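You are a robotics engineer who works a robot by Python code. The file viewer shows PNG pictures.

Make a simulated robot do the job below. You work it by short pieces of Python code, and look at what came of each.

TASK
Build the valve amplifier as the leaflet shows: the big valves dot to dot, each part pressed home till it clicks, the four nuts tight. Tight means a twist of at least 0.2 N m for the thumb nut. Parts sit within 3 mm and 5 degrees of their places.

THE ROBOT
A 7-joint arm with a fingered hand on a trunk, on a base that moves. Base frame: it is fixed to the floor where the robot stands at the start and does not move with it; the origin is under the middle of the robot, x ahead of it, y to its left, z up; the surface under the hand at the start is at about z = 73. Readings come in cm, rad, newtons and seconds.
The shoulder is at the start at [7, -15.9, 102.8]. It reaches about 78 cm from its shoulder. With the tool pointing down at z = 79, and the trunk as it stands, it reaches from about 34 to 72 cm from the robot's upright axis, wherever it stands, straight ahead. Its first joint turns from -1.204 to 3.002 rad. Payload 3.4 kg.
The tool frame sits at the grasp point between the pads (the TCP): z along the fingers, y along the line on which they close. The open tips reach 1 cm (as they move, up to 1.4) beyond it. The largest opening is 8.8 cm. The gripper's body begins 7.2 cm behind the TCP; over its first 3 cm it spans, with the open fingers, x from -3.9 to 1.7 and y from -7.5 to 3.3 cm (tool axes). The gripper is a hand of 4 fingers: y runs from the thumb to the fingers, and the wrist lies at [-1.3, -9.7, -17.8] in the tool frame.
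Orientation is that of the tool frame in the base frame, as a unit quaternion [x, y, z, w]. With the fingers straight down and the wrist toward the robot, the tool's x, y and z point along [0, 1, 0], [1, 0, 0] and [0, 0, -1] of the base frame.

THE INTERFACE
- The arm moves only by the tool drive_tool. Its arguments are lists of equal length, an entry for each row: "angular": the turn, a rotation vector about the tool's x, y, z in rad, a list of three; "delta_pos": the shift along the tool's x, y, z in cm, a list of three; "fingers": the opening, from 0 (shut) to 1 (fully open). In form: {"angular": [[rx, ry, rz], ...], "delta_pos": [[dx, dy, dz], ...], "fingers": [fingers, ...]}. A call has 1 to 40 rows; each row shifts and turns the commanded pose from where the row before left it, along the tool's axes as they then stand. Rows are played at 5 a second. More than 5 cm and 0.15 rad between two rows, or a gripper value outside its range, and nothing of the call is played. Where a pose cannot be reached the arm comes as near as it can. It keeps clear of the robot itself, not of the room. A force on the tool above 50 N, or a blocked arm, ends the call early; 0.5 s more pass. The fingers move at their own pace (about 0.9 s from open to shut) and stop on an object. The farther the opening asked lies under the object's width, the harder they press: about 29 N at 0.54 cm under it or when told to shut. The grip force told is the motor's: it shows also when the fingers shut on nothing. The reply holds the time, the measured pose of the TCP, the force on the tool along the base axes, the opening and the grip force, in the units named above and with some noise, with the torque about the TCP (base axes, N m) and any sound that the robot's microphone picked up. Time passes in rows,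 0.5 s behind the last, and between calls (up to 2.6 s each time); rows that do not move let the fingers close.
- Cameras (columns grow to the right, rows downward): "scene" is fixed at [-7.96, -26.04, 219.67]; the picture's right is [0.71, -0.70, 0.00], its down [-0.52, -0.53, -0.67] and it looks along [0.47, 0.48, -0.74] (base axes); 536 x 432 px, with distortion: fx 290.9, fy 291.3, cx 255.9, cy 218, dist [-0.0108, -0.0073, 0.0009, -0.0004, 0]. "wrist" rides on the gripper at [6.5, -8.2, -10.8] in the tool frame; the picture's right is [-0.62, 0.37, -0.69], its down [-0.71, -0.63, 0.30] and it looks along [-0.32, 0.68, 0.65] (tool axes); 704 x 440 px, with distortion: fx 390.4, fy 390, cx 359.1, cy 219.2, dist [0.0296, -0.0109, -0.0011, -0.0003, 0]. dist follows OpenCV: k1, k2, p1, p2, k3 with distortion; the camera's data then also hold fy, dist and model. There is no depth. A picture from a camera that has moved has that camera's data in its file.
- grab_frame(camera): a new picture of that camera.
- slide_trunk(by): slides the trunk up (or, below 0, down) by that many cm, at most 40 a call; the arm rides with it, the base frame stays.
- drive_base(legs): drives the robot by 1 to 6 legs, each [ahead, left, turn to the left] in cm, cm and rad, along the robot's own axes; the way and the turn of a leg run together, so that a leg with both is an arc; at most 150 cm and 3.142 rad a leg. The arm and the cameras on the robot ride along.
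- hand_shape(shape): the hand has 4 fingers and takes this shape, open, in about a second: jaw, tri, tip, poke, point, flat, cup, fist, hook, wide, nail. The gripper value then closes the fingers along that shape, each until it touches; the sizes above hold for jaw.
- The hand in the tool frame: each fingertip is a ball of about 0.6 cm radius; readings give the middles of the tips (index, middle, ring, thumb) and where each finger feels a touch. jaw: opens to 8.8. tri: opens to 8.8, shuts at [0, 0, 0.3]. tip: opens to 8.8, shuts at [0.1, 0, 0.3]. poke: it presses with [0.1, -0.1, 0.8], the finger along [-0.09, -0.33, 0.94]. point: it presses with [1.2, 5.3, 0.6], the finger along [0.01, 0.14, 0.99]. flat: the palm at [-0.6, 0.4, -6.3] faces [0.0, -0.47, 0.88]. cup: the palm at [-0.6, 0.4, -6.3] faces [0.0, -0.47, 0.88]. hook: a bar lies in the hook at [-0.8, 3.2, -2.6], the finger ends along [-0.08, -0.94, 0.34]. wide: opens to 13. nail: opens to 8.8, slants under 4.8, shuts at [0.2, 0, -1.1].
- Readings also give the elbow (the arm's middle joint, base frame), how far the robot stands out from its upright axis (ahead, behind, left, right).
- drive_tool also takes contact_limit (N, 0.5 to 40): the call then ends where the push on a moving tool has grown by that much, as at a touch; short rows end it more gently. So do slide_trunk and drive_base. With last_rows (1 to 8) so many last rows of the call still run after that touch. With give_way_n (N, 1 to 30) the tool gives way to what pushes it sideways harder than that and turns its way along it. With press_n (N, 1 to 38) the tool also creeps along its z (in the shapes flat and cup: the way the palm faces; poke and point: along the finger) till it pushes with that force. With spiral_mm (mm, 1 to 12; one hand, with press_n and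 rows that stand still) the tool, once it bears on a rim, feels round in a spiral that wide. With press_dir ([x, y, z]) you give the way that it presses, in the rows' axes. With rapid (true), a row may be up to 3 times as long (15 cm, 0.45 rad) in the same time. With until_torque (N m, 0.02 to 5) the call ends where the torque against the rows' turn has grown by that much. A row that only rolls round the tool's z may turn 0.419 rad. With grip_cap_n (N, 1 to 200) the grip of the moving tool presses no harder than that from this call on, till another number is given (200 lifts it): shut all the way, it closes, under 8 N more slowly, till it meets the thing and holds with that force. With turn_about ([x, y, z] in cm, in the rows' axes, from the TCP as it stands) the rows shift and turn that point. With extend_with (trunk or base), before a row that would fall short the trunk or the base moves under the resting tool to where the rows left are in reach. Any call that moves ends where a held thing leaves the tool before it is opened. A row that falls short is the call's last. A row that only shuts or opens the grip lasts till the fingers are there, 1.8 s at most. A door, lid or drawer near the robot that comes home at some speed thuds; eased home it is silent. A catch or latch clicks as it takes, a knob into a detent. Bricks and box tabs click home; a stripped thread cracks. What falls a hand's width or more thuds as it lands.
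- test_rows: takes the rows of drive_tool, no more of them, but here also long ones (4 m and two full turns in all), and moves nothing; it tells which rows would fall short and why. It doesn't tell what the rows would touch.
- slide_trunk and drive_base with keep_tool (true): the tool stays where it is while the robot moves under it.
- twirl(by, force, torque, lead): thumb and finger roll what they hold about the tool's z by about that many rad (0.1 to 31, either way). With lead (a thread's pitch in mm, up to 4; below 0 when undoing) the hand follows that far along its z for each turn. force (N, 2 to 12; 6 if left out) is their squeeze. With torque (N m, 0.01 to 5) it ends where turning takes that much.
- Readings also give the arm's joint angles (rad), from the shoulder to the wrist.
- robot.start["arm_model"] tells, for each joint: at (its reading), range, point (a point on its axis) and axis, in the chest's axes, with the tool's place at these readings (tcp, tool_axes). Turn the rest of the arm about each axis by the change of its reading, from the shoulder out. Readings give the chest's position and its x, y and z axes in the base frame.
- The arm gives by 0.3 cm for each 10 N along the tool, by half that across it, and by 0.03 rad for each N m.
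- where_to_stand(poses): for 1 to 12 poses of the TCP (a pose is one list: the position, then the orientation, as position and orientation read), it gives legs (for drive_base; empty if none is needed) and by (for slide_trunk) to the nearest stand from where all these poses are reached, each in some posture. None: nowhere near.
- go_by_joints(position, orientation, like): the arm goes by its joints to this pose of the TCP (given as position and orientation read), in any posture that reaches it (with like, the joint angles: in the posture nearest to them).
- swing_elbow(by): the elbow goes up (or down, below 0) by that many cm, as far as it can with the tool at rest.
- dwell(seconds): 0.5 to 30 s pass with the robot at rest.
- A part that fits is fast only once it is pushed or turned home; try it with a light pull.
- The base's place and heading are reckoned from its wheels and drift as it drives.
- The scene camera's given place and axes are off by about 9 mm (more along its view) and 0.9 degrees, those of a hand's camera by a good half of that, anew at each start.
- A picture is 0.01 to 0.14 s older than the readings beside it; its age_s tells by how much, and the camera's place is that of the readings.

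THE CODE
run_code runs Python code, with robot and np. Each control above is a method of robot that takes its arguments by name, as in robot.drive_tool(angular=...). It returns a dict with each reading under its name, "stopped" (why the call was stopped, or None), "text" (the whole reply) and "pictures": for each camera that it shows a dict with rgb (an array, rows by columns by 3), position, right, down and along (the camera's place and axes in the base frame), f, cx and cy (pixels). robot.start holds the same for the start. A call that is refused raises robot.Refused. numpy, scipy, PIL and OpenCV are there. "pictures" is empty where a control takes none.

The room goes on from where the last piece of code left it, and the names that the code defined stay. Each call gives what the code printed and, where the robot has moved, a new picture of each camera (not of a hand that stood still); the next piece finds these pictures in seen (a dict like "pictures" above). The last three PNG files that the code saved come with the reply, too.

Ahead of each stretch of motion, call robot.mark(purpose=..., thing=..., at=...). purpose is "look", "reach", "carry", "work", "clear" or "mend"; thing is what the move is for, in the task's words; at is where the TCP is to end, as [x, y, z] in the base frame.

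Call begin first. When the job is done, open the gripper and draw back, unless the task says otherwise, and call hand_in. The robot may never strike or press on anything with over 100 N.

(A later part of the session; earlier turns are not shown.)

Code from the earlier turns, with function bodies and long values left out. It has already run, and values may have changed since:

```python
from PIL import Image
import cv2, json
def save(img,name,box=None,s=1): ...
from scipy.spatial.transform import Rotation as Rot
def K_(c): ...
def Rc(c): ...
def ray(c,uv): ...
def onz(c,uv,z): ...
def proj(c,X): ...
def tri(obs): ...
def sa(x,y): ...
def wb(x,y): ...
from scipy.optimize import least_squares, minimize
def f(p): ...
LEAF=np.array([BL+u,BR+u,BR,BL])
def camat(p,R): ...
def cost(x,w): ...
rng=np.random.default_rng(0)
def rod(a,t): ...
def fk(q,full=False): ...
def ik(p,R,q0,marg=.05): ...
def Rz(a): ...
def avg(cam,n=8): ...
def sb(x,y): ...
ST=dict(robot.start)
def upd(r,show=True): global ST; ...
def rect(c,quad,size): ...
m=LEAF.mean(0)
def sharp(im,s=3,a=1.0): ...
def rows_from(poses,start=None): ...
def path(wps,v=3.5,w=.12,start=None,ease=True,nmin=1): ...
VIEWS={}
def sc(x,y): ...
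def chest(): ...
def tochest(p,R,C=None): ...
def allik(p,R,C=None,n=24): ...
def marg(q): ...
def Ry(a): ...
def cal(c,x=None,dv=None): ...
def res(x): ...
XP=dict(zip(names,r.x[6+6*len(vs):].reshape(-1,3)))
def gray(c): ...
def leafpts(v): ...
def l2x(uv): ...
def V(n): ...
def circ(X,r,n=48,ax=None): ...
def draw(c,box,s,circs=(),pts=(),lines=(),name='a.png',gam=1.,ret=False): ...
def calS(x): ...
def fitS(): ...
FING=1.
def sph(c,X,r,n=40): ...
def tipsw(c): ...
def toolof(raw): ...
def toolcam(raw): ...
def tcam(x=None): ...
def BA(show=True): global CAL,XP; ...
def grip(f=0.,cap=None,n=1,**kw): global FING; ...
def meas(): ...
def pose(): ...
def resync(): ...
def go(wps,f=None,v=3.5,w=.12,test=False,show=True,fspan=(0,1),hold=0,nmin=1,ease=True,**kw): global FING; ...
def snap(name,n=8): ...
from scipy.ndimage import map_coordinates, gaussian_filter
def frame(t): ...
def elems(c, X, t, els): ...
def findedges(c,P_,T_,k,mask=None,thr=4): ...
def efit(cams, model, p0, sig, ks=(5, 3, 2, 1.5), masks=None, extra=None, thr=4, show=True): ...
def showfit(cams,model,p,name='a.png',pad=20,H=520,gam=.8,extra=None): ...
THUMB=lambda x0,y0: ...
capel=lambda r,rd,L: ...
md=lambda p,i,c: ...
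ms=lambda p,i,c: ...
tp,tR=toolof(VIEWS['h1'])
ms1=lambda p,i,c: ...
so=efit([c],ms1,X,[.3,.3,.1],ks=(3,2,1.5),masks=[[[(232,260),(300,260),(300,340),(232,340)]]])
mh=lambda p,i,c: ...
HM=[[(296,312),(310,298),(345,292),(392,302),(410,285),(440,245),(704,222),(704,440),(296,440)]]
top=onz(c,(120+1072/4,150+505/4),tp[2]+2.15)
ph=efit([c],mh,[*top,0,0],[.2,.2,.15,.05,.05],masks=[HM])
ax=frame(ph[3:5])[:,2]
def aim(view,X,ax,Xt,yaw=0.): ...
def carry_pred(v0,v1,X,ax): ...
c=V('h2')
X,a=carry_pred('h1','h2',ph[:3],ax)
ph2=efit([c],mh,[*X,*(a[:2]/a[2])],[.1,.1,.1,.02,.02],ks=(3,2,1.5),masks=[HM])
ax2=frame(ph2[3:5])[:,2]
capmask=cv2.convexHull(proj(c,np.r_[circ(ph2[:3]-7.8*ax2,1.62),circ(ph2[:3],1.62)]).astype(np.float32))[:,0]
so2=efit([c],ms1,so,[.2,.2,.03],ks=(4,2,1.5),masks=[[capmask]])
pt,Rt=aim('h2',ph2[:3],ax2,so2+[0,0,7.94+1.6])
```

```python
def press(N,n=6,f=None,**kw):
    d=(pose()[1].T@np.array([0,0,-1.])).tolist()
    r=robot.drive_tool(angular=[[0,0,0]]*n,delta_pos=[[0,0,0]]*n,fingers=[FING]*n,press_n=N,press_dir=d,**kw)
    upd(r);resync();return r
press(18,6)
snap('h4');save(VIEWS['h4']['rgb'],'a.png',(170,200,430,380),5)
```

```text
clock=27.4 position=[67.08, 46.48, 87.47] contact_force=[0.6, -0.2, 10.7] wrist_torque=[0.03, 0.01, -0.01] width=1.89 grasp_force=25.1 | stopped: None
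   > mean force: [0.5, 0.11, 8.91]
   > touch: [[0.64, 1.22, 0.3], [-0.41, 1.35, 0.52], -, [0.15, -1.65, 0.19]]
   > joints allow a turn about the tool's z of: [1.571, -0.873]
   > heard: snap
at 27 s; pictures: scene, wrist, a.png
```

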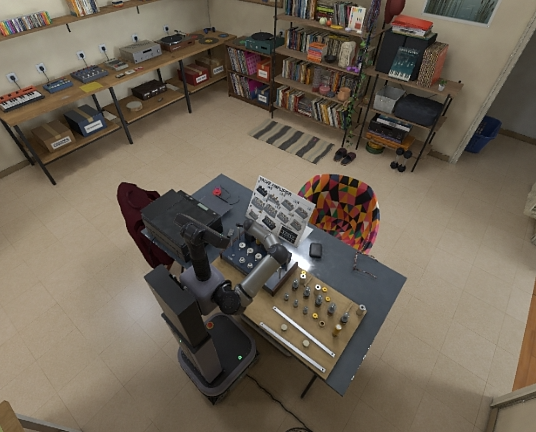

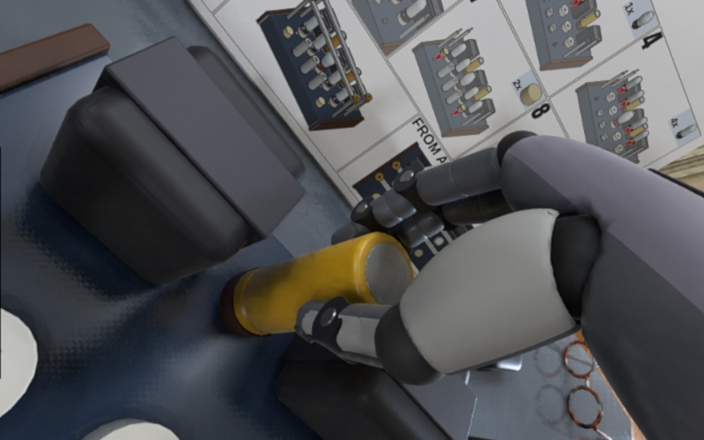

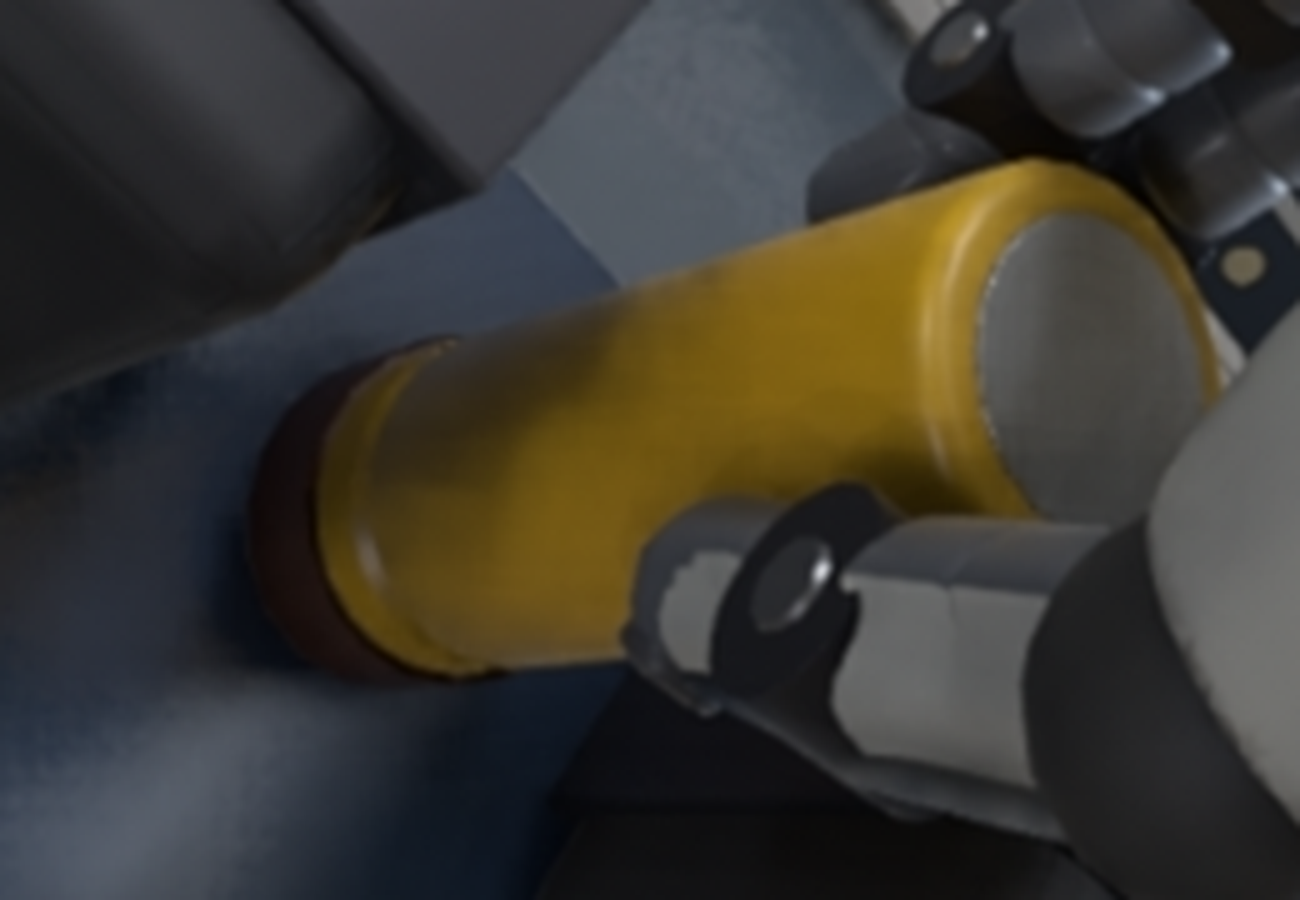

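```python
p,R=pose()
go([(p+[0,0,.45],R)],hold=3)
```

```text
clock=28.2 position=[67.07, 46.47, 87.5] contact_force=[0.3, -0.6, 4.2] wrist_torque=[-0.02, -0.02, 0.0] width=1.88 grasp_force=25.6 | stopped: None
   > mean force: [-0.17, -0.34, 4.24]
   > touch: [[0.77, 1.21, 0.27], [-0.39, 1.32, 0.47], -, [0.09, -1.54, 0.14]]
   > joints allow a turn about the tool's z of: [1.571, -0.873]
   err [-0.01 -0.01 -0.42] [-0.17  0.15  0.  ] q [2.07, 0.187, 1.14, 1.728, 1.403, 1.115, -1.637]
at 28 s; pictures: scene, wrist
```

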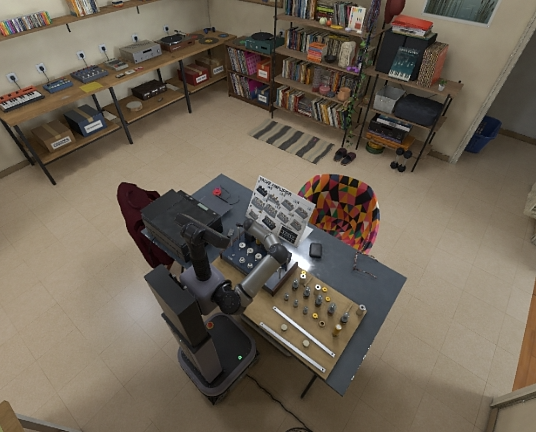

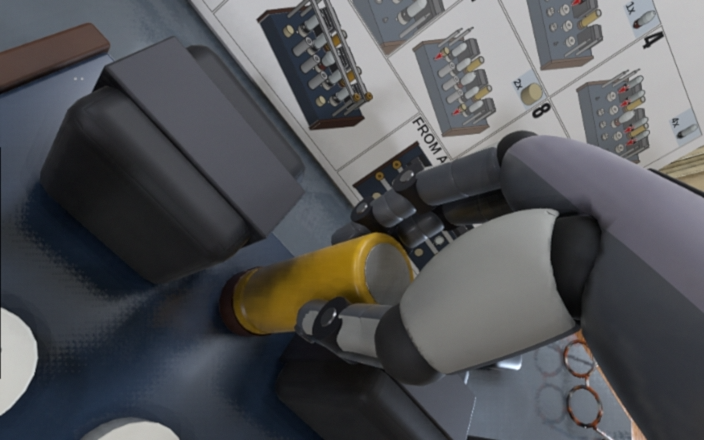

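```python
p,R=pose()
go([(p+[0,0,.52],R)],hold=3)
```

```text
clock=29.1 position=[66.85, 46.45, 87.45] contact_force=[0.9, 0.4, -6.7] wrist_torque=[0.01, -0.02, -0.03] width=1.86 grasp_force=25.2 | stopped: None
   > mean force: [0.28, 0.85, -4.39]
   > touch: [[0.73, 1.31, 0.45], [-0.49, 1.36, 0.46], -, [0.26, -1.5, 0.2]]
   > joints allow a turn about the tool's z of: [1.571, -0.873]
   err [-0.23 -0.03 -0.99] [-0.26  0.39  0.  ] q [2.075, 0.19, 1.141, 1.733, 1.408, 1.117, -1.639]
   (resynced)
at 29 s; pictures: scene, wrist
```

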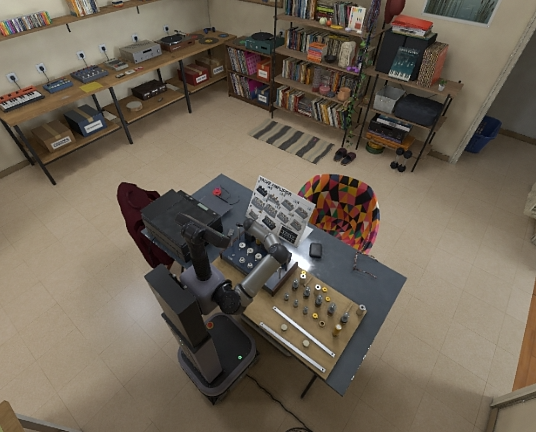

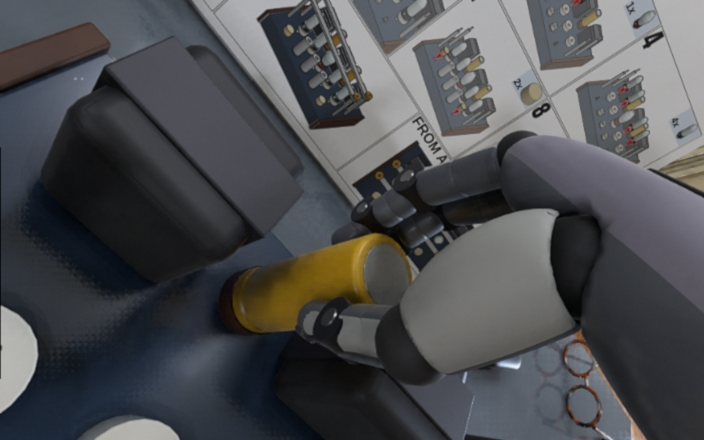

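```python
def release(f,n=2):
    global FING
    r=robot.drive_tool(angular=[[0,0,0]],delta_pos=[[0,0,0]],fingers=[f]);FING=f;upd(r);resync();return r
SC=fitS()
C2=tri([(V('W0'),wb(782,810)),(SC,sc(865,713))])[0];print(C2)
robot.mark(purpose='clear',thing='capacitor',at=[66.8,46.5,93])
release(.55)
p,R=pose()
wp=[(p+[0,0,4.5],R),((64,38,99),Ry(0)),((60,20,100),Ry(-.3)),((57.5,-5,94),Ry(-.7)),((C2[0],C2[1],87),Ry(-.8))]
if go(wp,test=True):
    robot.mark(purpose='reach',thing='capacitor',at=[C2[0],C2[1],81.8])
    go(wp,v=4);snap('E');c=V('E')
    pc2=efit([c],md,[C2[0],C2[1],84.0,1.466,1.095,7.94],[.3,.3,.05,.003,.003,.01],masks=[[THUMB(280,333)]]);showfit([c],md,pc2);print(toolof(VIEWS['E'])[0],pose()[0])
```

```text
[-0.19 -0.22  0.5 ] [-0.33  0.22  0.66] [ 0.62  0.03 -0.08  0.01  0.   -0.04 -0.04 -0.28  0.05  0.31 -0.15 -0.15 -0.05  0.05 -0.02 -0.09  0.23  0.13  0.05  0.05 -0.21 -0.02]
[ 56.51 -15.96  83.92]
clock=32.0 position=[66.87, 46.36, 87.52] contact_force=[-0.2, 0.2, 0.6] wrist_torque=[0.0, -0.02, -0.04] width=5.03 grasp_force=0.0 | stopped: None
   > mean force: [0.48, 0.37, -0.17]
   > joints allow a turn about the tool's z of: [1.571, -0.873]
23 rows: every row is in reach
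clock=37.4 position=[56.24, -15.63, 87.24] contact_force=[0.3, -0.5, -0.1] wrist_torque=[-0.02, -0.01, 0.0] width=5.0 grasp_force=0.1 | stopped: None
   > joints allow a turn about the tool's z of: [2.618, -0.349]
   err [-0.27  0.33  0.24] [ 0.28  0.24 -0.22] q [2.517, 1.958, 0.972, 1.866, 0.908, 1.468, -2.424]
   (resynced)
fit [56.407, -15.663, 84.432, 1.465, 1.204, 7.943] sd [0.006, 0.021, 0.032, 0.003, 0.007, 0.01] n [86] med px 0.32
[ 56.24 -15.78  87.17] [ 56.24 -15.63  87.24]
at 37 s; pictures: scene, wrist, a.png
```

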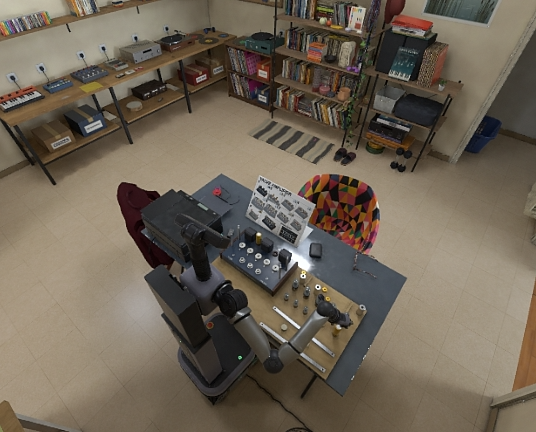

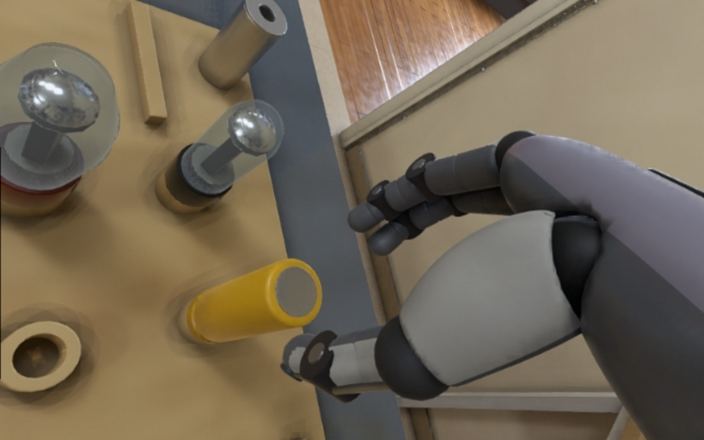

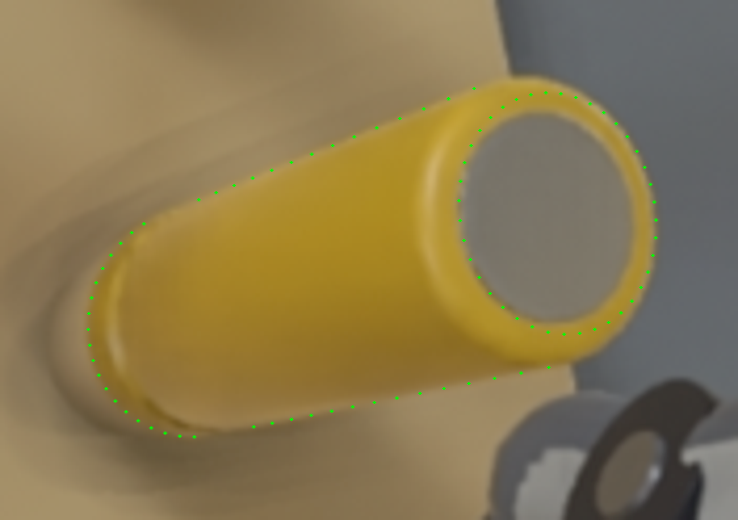

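```python
mc=lambda p,i,c:elems(c,p[:3],(0,0),capel(1.468,1.095,7.94))
pc2=efit([c],mc,onz(c,(295.5,291),84.0),[.2,.2,.1],ks=(3,2,1.5),masks=[[THUMB(280,333)]]);showfit([c],mc,pc2,'b.png')
GC=np.array([.08,-.28])
def grasp_pose(view,X,depth,R=None,gc=None):
    # X: axis point (top); TCP goes depth under it
    tp,tR=toolof(VIEWS[view]);cp,cR_=VIEWS[view]['cmd'];R=cR_ if R is None else R
    gc=GC if gc is None else gc
    t=np.array(X)-[0,0,depth]-R@np.r_[gc,0]
    return cp+t-tp,R
pt,Rt=grasp_pose('E',pc2,2.3);print(pt)
go([(pt+[0,0,3.5],Rt),(pt,Rt)],v=2);grip(0,25);snap('g2')
p=pose()[0]
wp=[(p+[0,0,2.5],None),(p+[.3,.5,12],Ry(-.75)),((60,4,103),Ry(-.35)),((64,22,104),Ry(-.05)),((67.3,32.5,100),Ry(.1)),((67.7,34.4,92),Ry(.1))]
go(wp,test=True)
```

```text
fit [56.426, -15.832, 83.995] sd [0.004, 0.015, 0.023] n [88] med px 0.18
[ 56.56 -15.94  81.76]
clock=38.8 position=[56.58, -16.06, 81.47] contact_force=[1.2, 0.2, -0.6] wrist_torque=[-0.01, 0.0, 0.01] width=5.0 grasp_force=0.1 | stopped: None
   > joints allow a turn about the tool's z of: [2.793, -0.349]
   err [ 0.02 -0.12 -0.29] [0. 0. 0.] q [2.468, 1.995, 0.855, 1.843, 0.846, 1.309, -2.375]
clock=40.9 position=[56.69, -16.14, 81.49] contact_force=[-0.4, 0.2, -0.4] wrist_torque=[0.0, -0.02, -0.01] width=1.72 grasp_force=24.6 | stopped: None
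   > mean force: [0.19, 0.11, 0.29]
   > touch: [[0.49, 1.11, 0.39], [-0.83, 1.3, 0.33], -, [-0.05, -1.44, 0.31]]
   > joints allow a turn about the tool's z of: [2.793, -0.349]
   tips [[0.73, 1.36, 0.32], [-0.88, 1.53, 0.23], [-2.22, -0.5, -5.22], [0.1, -1.86, 0.32]]
22 rows: every row is in reach
at 41 s; pictures: scene, wrist, b.png
```

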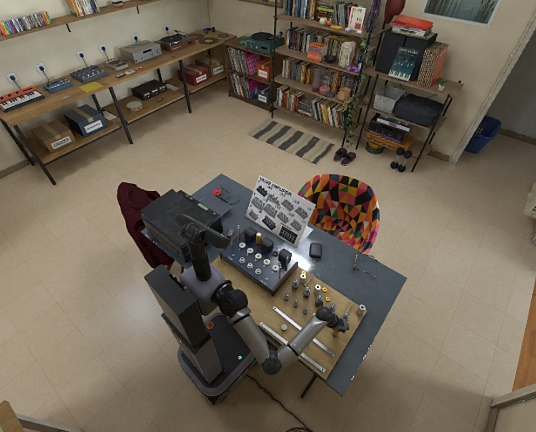

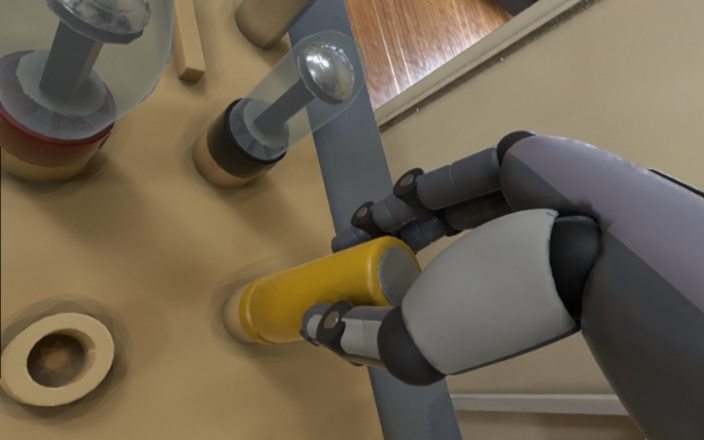

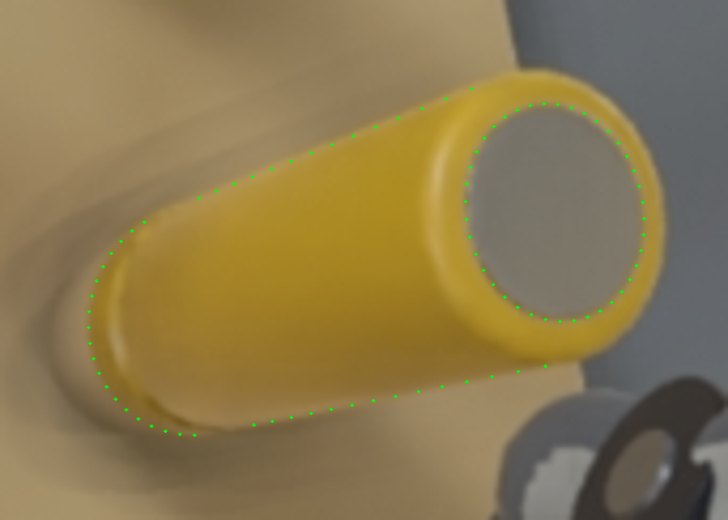

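```python
robot.mark(purpose='carry',thing='capacitor',at=[67.7,34.4,87.5])
go(wp,v=3.8);snap('h5');c=V('h5');tp,tR=toolof(VIEWS['h5'])
X=tp+tR@[.08,-.3,-2.4]
ph=efit([c],mh,[*X,0,0],[.2,.2,.15,.04,.04],ks=(3,2,1.5),masks=[HM]);ax=frame(ph[3:5])[:,2]
def hull(c,*cs): return cv2.convexHull(proj(c,np.concatenate(cs)).astype(np.float32))[:,0]
so=efit([c],ms1,XP['cR'],[.3,.3,.06],ks=(6,4,2,1.5),masks=[[hull(c,circ(ph[:3]-7.8*ax,1.62),circ(ph[:3],1.62))]])
showfit([c],mh,ph,extra=[circ(so,1.59),circ(so,.8)],pad=70,H=800)
print('grip pt',tR.T@(ph[:3]-2.4*ax-tp),'tip',ph[:3]-9*ax,'socket',so)
```

```text
clock=46.5 position=[67.92, 34.28, 91.9] contact_force=[0.2, 0.8, -2.0] wrist_torque=[0.01, 0.01, 0.0] width=1.67 grasp_force=24.4 | stopped: None
   > touch: [[0.52, 1.01, 0.39], [-0.8, 1.31, 0.25], -, [-0.23, -1.57, 0.11]]
   > joints allow a turn about the tool's z of: [5.76, -0.698]
   err [ 0.22 -0.12 -0.1 ] [-0.08 -0.09 -0.05] q [2.206, 0.62, 1.087, 1.977, 1.365, 1.075, -1.812]
fit [67.198, 34.436, 94.665, -0.049, 0.053] sd [0.069, 0.034, 0.069, 0.005, 0.002] n [47] med px 0.2
fit [67.663, 34.44, 82.016] sd [0.021, 0.013, 0.046] n [74] med px 0.19
grip pt [ 0.1  -0.66 -0.49] tip [67.64 33.96 85.69] socket [67.66 34.44 82.02]
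at 47 s; pictures: scene, wrist, a.png
```

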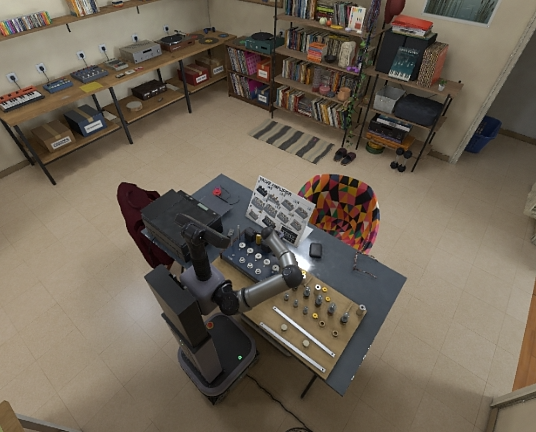

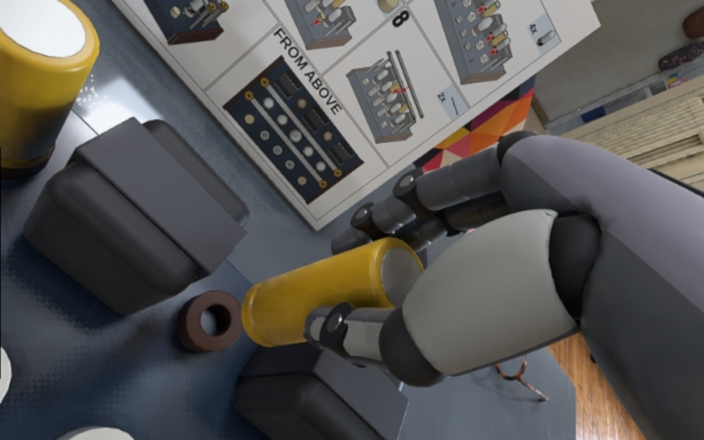

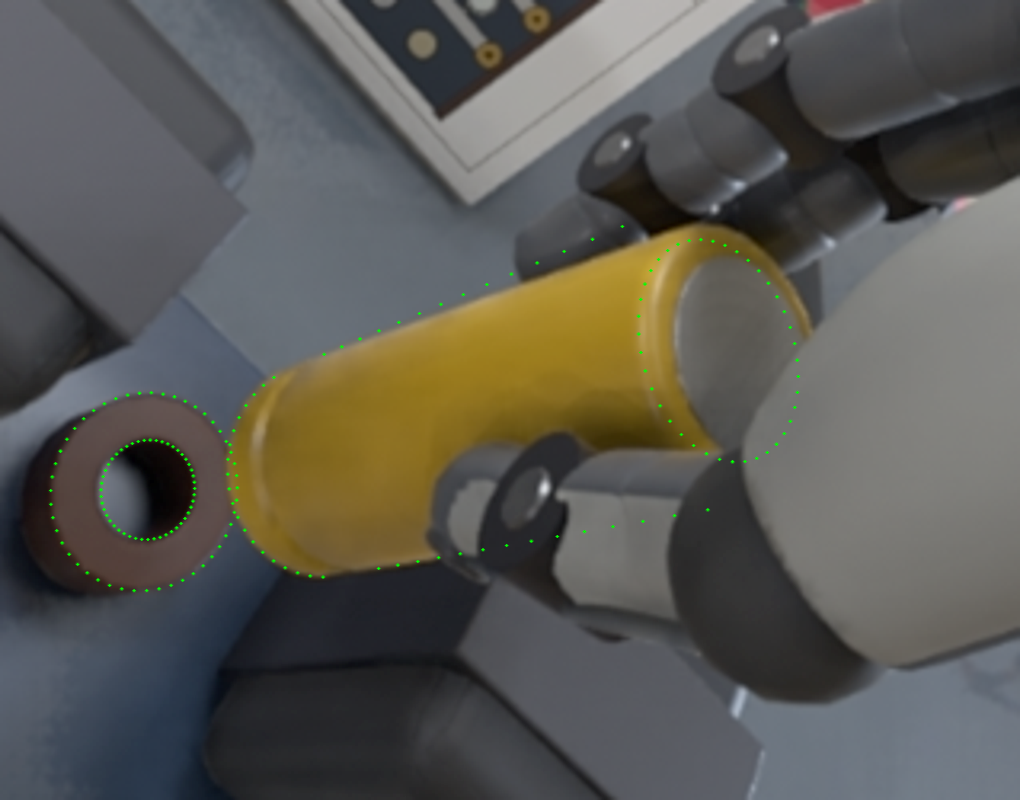

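```python
def score(cams,model,p,masks):
    s=0
    for i,c in enumerate(cams):
        P_,T_=model(p,i,c);u=proj(c,P_);tt=proj(c,P_+T_*.02)-u;tt/=np.linalg.norm(tt,axis=1)[:,None]+1e-9;n=np.c_[-tt[:,1],tt[:,0]]
        im=c.setdefault('_f',gaussian_filter((c['rgb']/255.)**.8*255,(.5,.5,0)))
        smp=lambda q:np.stack([map_coordinates(im[...,j],[q[:,1],q[:,0]],order=1,mode='nearest') for j in range(3)],-1)
        g=np.linalg.norm(smp(u+n*1.)-smp(u-n*1.),axis=1)
        ok=np.ones(len(u),bool)
        for mk in (masks[i] or []): ok&=np.array([cv2.pointPolygonTest(np.array(mk,np.float32),(float(a),float(b)),False)<0 for a,b in u])
        s+=np.sqrt(np.minimum(g[ok],60)).mean()
    return s
def mfit(cams,model,p0,sig,masks=None,n=14,extra=None,ks=(3,2,1.5),thr=4,spread=1.):
    masks=masks or [None]*len(cams);p0=np.array(p0,float);sig=np.array(sig,float)
    cand=[p0]+[p0+rng.normal(size=len(p0))*sig*spread for _ in range(n*25)]
    cand.sort(key=lambda p:-score(cams,model,p,masks));out=[]
    for s in cand[:n]:
        p=efit(cams,model,p0,sig,ks=ks,masks=masks,extra=extra,show=False,start=s,thr=thr)
        out.append((score(cams,model,p,masks)-.015*np.sum(((p-p0)/sig)**2),p))
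    out.sort(key=lambda a:-a[0]);print('scores',np.round([o[0] for o in out[:6]],2))
    return efit(cams,model,p0,sig,ks=(1.5,),masks=masks,extra=extra,start=out[0][1],thr=thr)
def efit(cams,model,p0,sig,ks=(5,3,2,1.5),masks=None,extra=None,thr=4,show=True,start=None):
    p0=np.array(p0,float);sig=np.array(sig,float);p=p0.copy() if start is None else np.array(start,float);masks=masks or [None]*len(cams)
    for k in ks:
        E=[findedges(c,*model(p,i,c),k,masks[i],thr) for i,c in enumerate(cams)]
        def res(p):
            out=[(p-p0)/sig*1.5]
            if extra: out.append(extra(p))
            for i,c in enumerate(cams):
                e,n,ok=E[i];z=(((proj(c,model(p,i,c)[0])-e)*n).sum(1)[ok])/.5
                out.append(np.sign(z)*1.5*np.sqrt(np.log1p((z/1.5)**2)))
            return np.concatenate(out)
        r=least_squares(res,p,x_scale=sig,max_nfev=12);p=r.x
    sd=np.sqrt(np.diag(np.linalg.inv(r.jac.T@r.jac)))
    if show: print('fit',np.round(p,3).tolist(),'sd',np.round(sd,3).tolist(),'n',[int(e[2].sum()) for e in E],'med px',round(np.median(np.abs(r.fun[len(p):]))*.5,2))
    return p
import time;t0=time.time()
X=tp+tR@[.0,-.3,-2.6]
ph=mfit([c],mh,[*X,0,0],[.2,.2,.25,.04,.04],masks=[HM]);ax=frame(ph[3:5])[:,2];print(time.time()-t0)
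showfit([c],mh,ph,extra=[circ(so,1.59),circ(so,.8)],pad=70,H=800)
print('grip pt',tR.T@(ph[:3]-2.6*ax-tp),'tip',ph[:3]-9*ax,'socket',so)
```

```text
scores [6.63 6.63 6.63 6.63 6.   5.69]
fit [67.615, 33.975, 94.454, -0.006, -0.003] sd [0.035, 0.016, 0.031, 0.003, 0.001] n [59] med px 0.2
11.735965251922607
grip pt [-0.26 -0.38 -0.07] tip [67.67 34.   85.45] socket [67.66 34.44 82.02]
at 47 s; pictures: a.png
```

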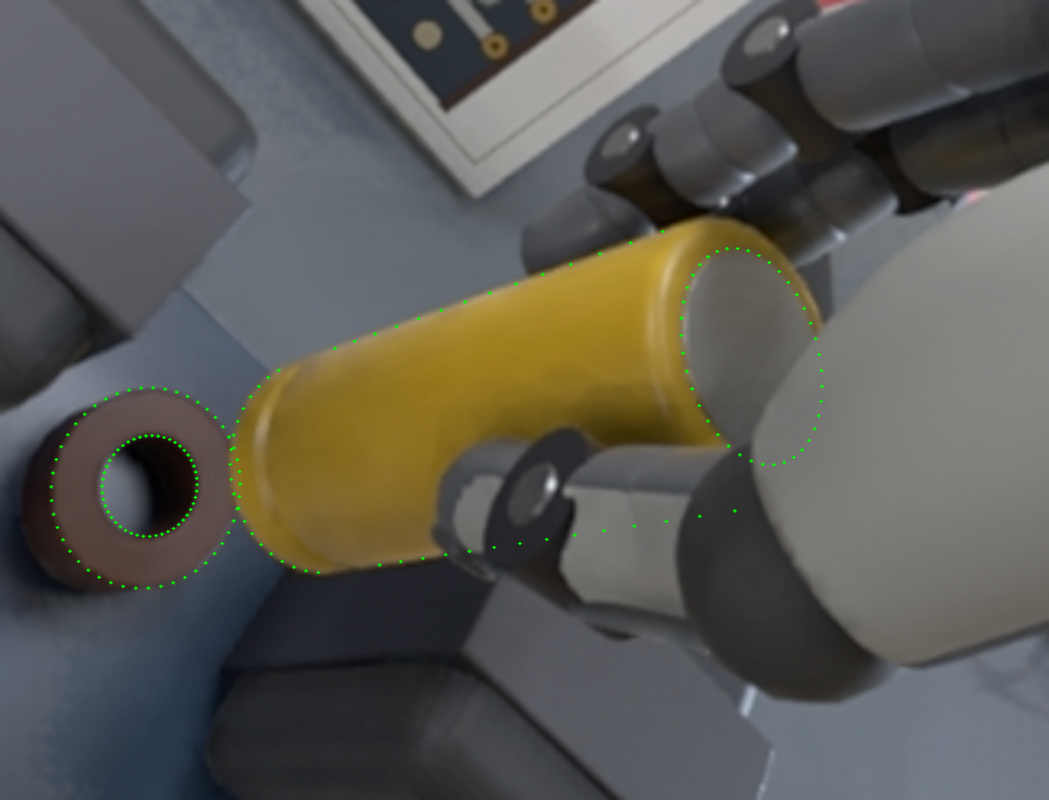

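```python
pt,Rt=aim('h5',ph[:3],ax,so+[0,0,7.94+1.9])
go([(pt,Rt)],v=1.2,w=.03,nmin=2);snap('h6')
c=V('h6');X,a=carry_pred('h5','h6',ph[:3],ax)
ph2=efit([c],mh,[*X,*(a[:2]/a[2])],[.05,.05,.05,.01,.01],ks=(2,1.5),masks=[HM]);ax2=frame(ph2[3:5])[:,2]
so2=mfit([c],ms1,so,[.15,.15,.03],n=5,masks=[[hull(c,circ(ph2[:3]-7.8*ax2,1.62),circ(ph2[:3],1.62))]]);showfit([c],mh,ph2,extra=[circ(so2,1.59),circ(so2,.8)],pad=45,H=700)
print('tip',ph2[:3]-9*ax2,'socket',so2)
```

```text
clock=47.8 position=[67.69, 34.6, 89.04] contact_force=[-0.2, 0.0, -0.3] wrist_torque=[0.04, 0.03, 0.0] width=1.67 grasp_force=24.5 | stopped: None
   > touch: [[0.54, 1.14, 0.34], [-0.81, 1.4, 0.25], -, [-0.22, -1.46, 0.2]]
   > joints allow a turn about the tool's z of: [5.76, -0.698]
   err [-0.04 -0.26 -0.36] [ 0.11 -0.41 -0.05] q [2.164, 0.599, 1.052, 2.0, 1.285, 1.045, -1.738]
fit [67.282, 34.407, 91.559, -0.006, -0.004] sd [0.019, 0.01, 0.017, 0.002, 0.001] n [59] med px 0.13
scores [4.59 4.59 4.59 4.59 4.59]
fit [67.443, 34.539, 82.006] sd [0.012, 0.009, 0.02] n [30] med px 0.45
tip [67.33 34.45 82.56] socket [67.44 34.54 82.01]
at 48 s; pictures: scene, wrist, a.png
```

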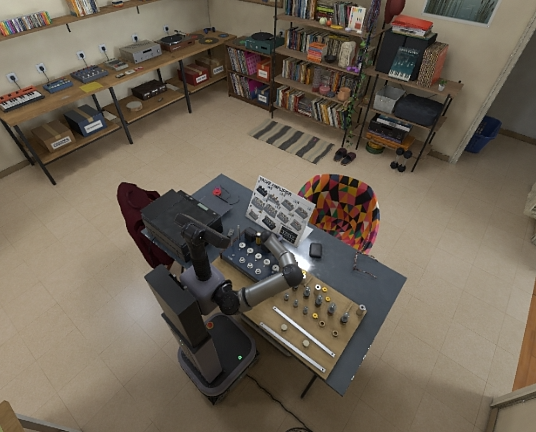

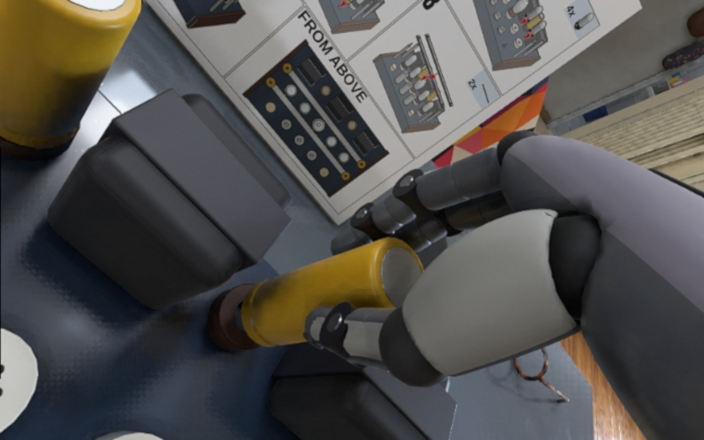

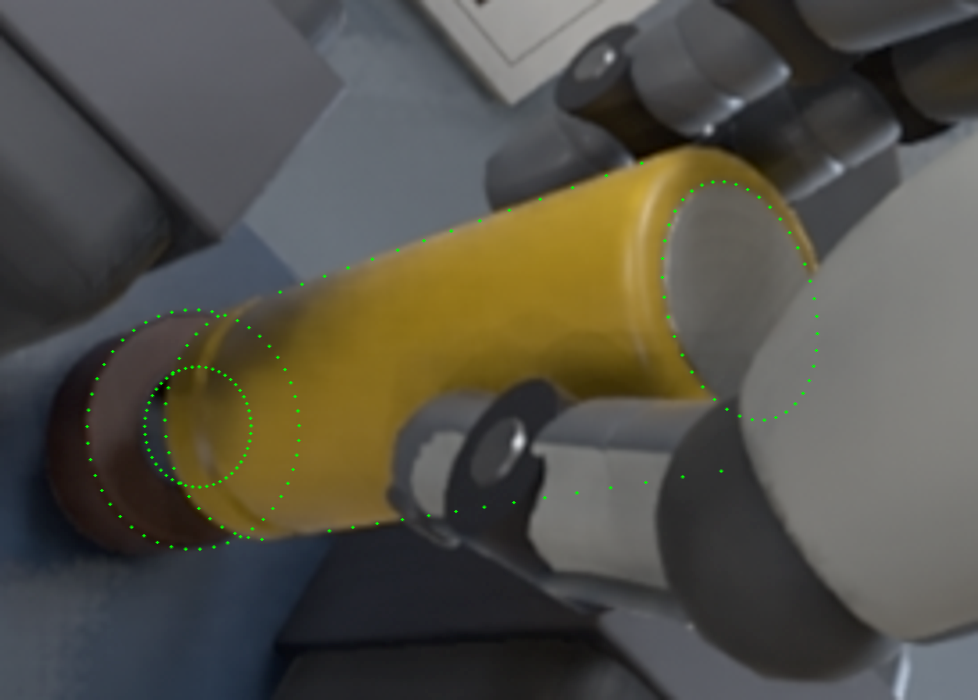

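```python
def lower(pt,Rt,gap,lim=4,over=.3,v=.3):
    # pt: commanded pose `gap` above the seat; returns remaining distance to the seat (by readings)
    z0=meas()[0][2]-pose()[0][2]
    r=go([(pt,Rt),(pt-[0,0,.3],Rt),(pt-[0,0,gap+over],Rt)],v=v,ease=False,contact_limit=lim)
    rem=meas()[0][2]-z0-(pt[2]-gap);print('   left to seat',round(rem,2));return rem
pt,Rt=aim('h6',ph2[:3],ax2,so2+[0,0,7.94+1.4])
robot.mark(purpose='work',thing='capacitor',at=(pt-[0,0,1.4]).tolist())
rem=lower(pt,Rt,1.4)
if rem<.65: press(16,6)
snap('h7');save(VIEWS['h7']['rgb'],'a.png',(170,200,430,380),5)
```

```text
clock=49.8 position=[67.82, 34.9, 87.84] contact_force=[0.4, -0.1, -1.3] wrist_torque=[-0.04, -0.06, 0.03] width=1.67 grasp_force=24.8 | stopped: stopped in row 7: the force on the tool changed by as much as was asked; the commanded pose now lies on the row's line, as far along as the tool got
   > touch: [[0.47, 1.12, 0.34], [-0.52, 1.35, 0.29], -, [-0.1, -1.64, 0.37]]
   > joints allow a turn about the tool's z of: [5.76, -0.698]
   > stopped in row 7: the force on the tool changed by as much as was asked; the commanded pose now lies on the row's line, as far along as the tool got
   err [-0.06 -0.08  0.36] [ 0.01 -0.25 -0.05] q [2.143, 0.581, 1.037, 1.993, 1.26, 1.033, -1.716]
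   (resynced)
   left to seat 0.42
clock=51.5 position=[67.87, 35.01, 87.14] contact_force=[0.6, -1.0, 8.9] wrist_torque=[-0.02, -0.05, 0.09] width=1.7 grasp_force=24.7 | stopped: None
   > mean force: [0.45, 0.63, 9.17]
   > touch: [[0.55, 1.0, 0.26], [-0.75, 1.3, 0.34], -, [-0.09, -1.58, 0.21]]
   > joints allow a turn about the tool's z of: [5.76, -0.698]
   > heard: snap
at 52 s; pictures: scene, wrist, a.png
```

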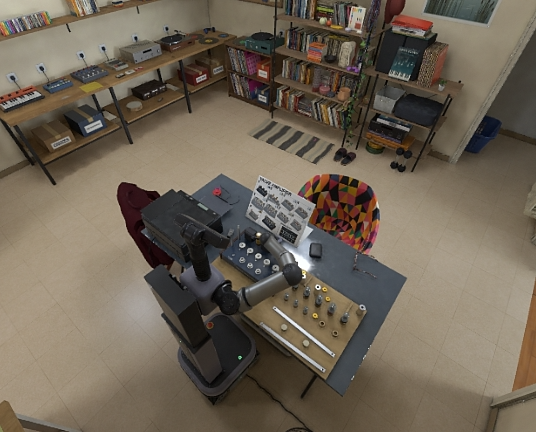

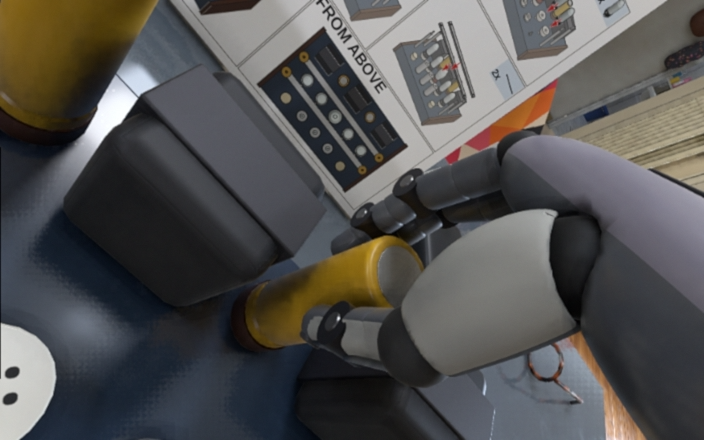

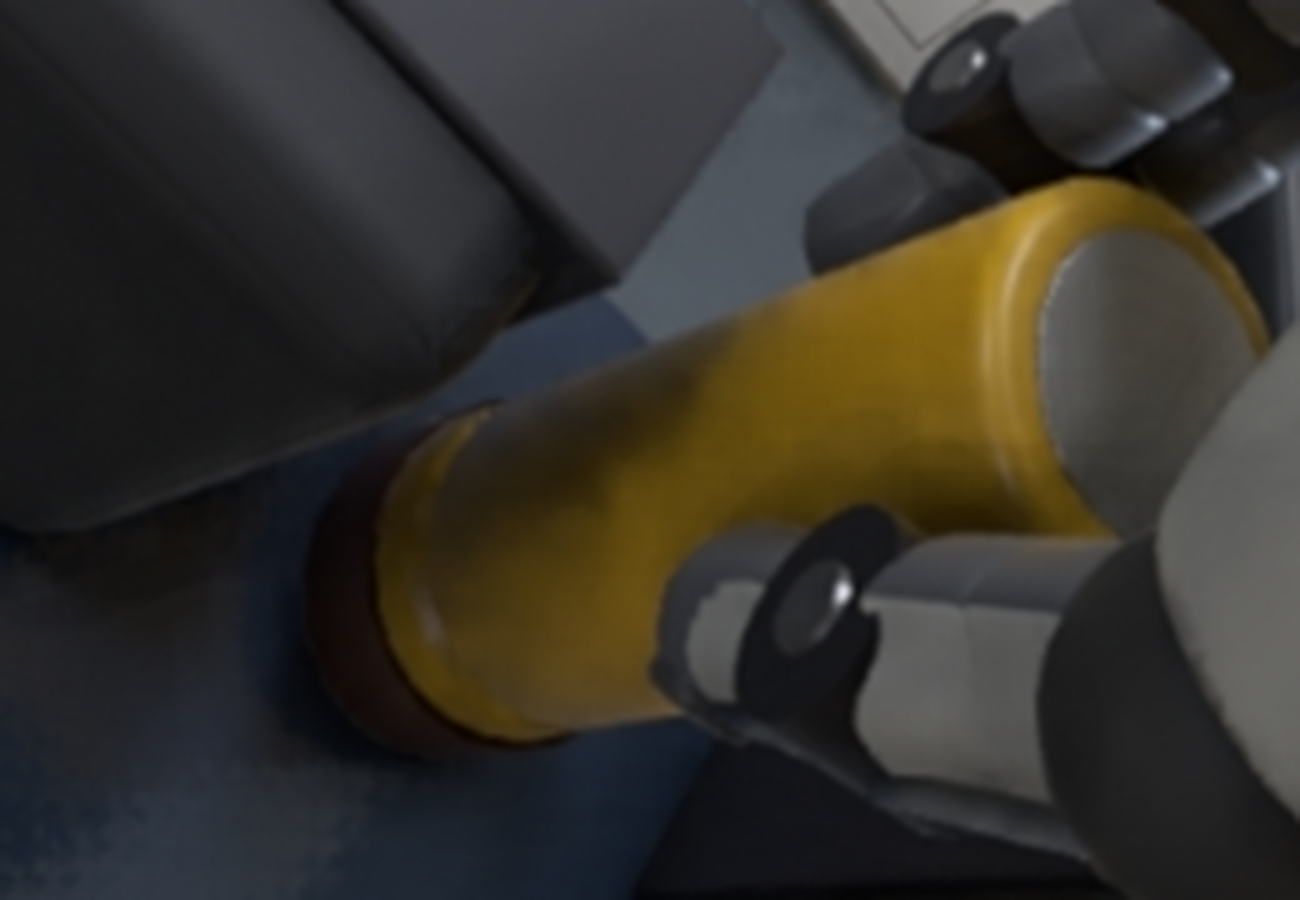

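```python
ims=[draw(V('g1'),(220,30,400,200),4,ret=True,gam=.7),draw(V('g2'),(0,0,180,200),3.4,ret=True,gam=.7),draw(V('D'),(175,105,330,235),680/130,ret=True,gam=.7)]
Image.fromarray(np.hstack([cv2.resize(i,(int(i.shape[1]*680/i.shape[0]),680)) for i in ims])).save('a.png')
save(sharp(rect(V('h5'),m+(LEAF-m)*1.15,(2000,1412)),5)[100:1400,900:],'b.png')
S2=avg('scene',16);save(S2['rgb'],'c.png',(280,265,370,345),12)
```

```text
at 52 s; pictures: b.png, c.png
```

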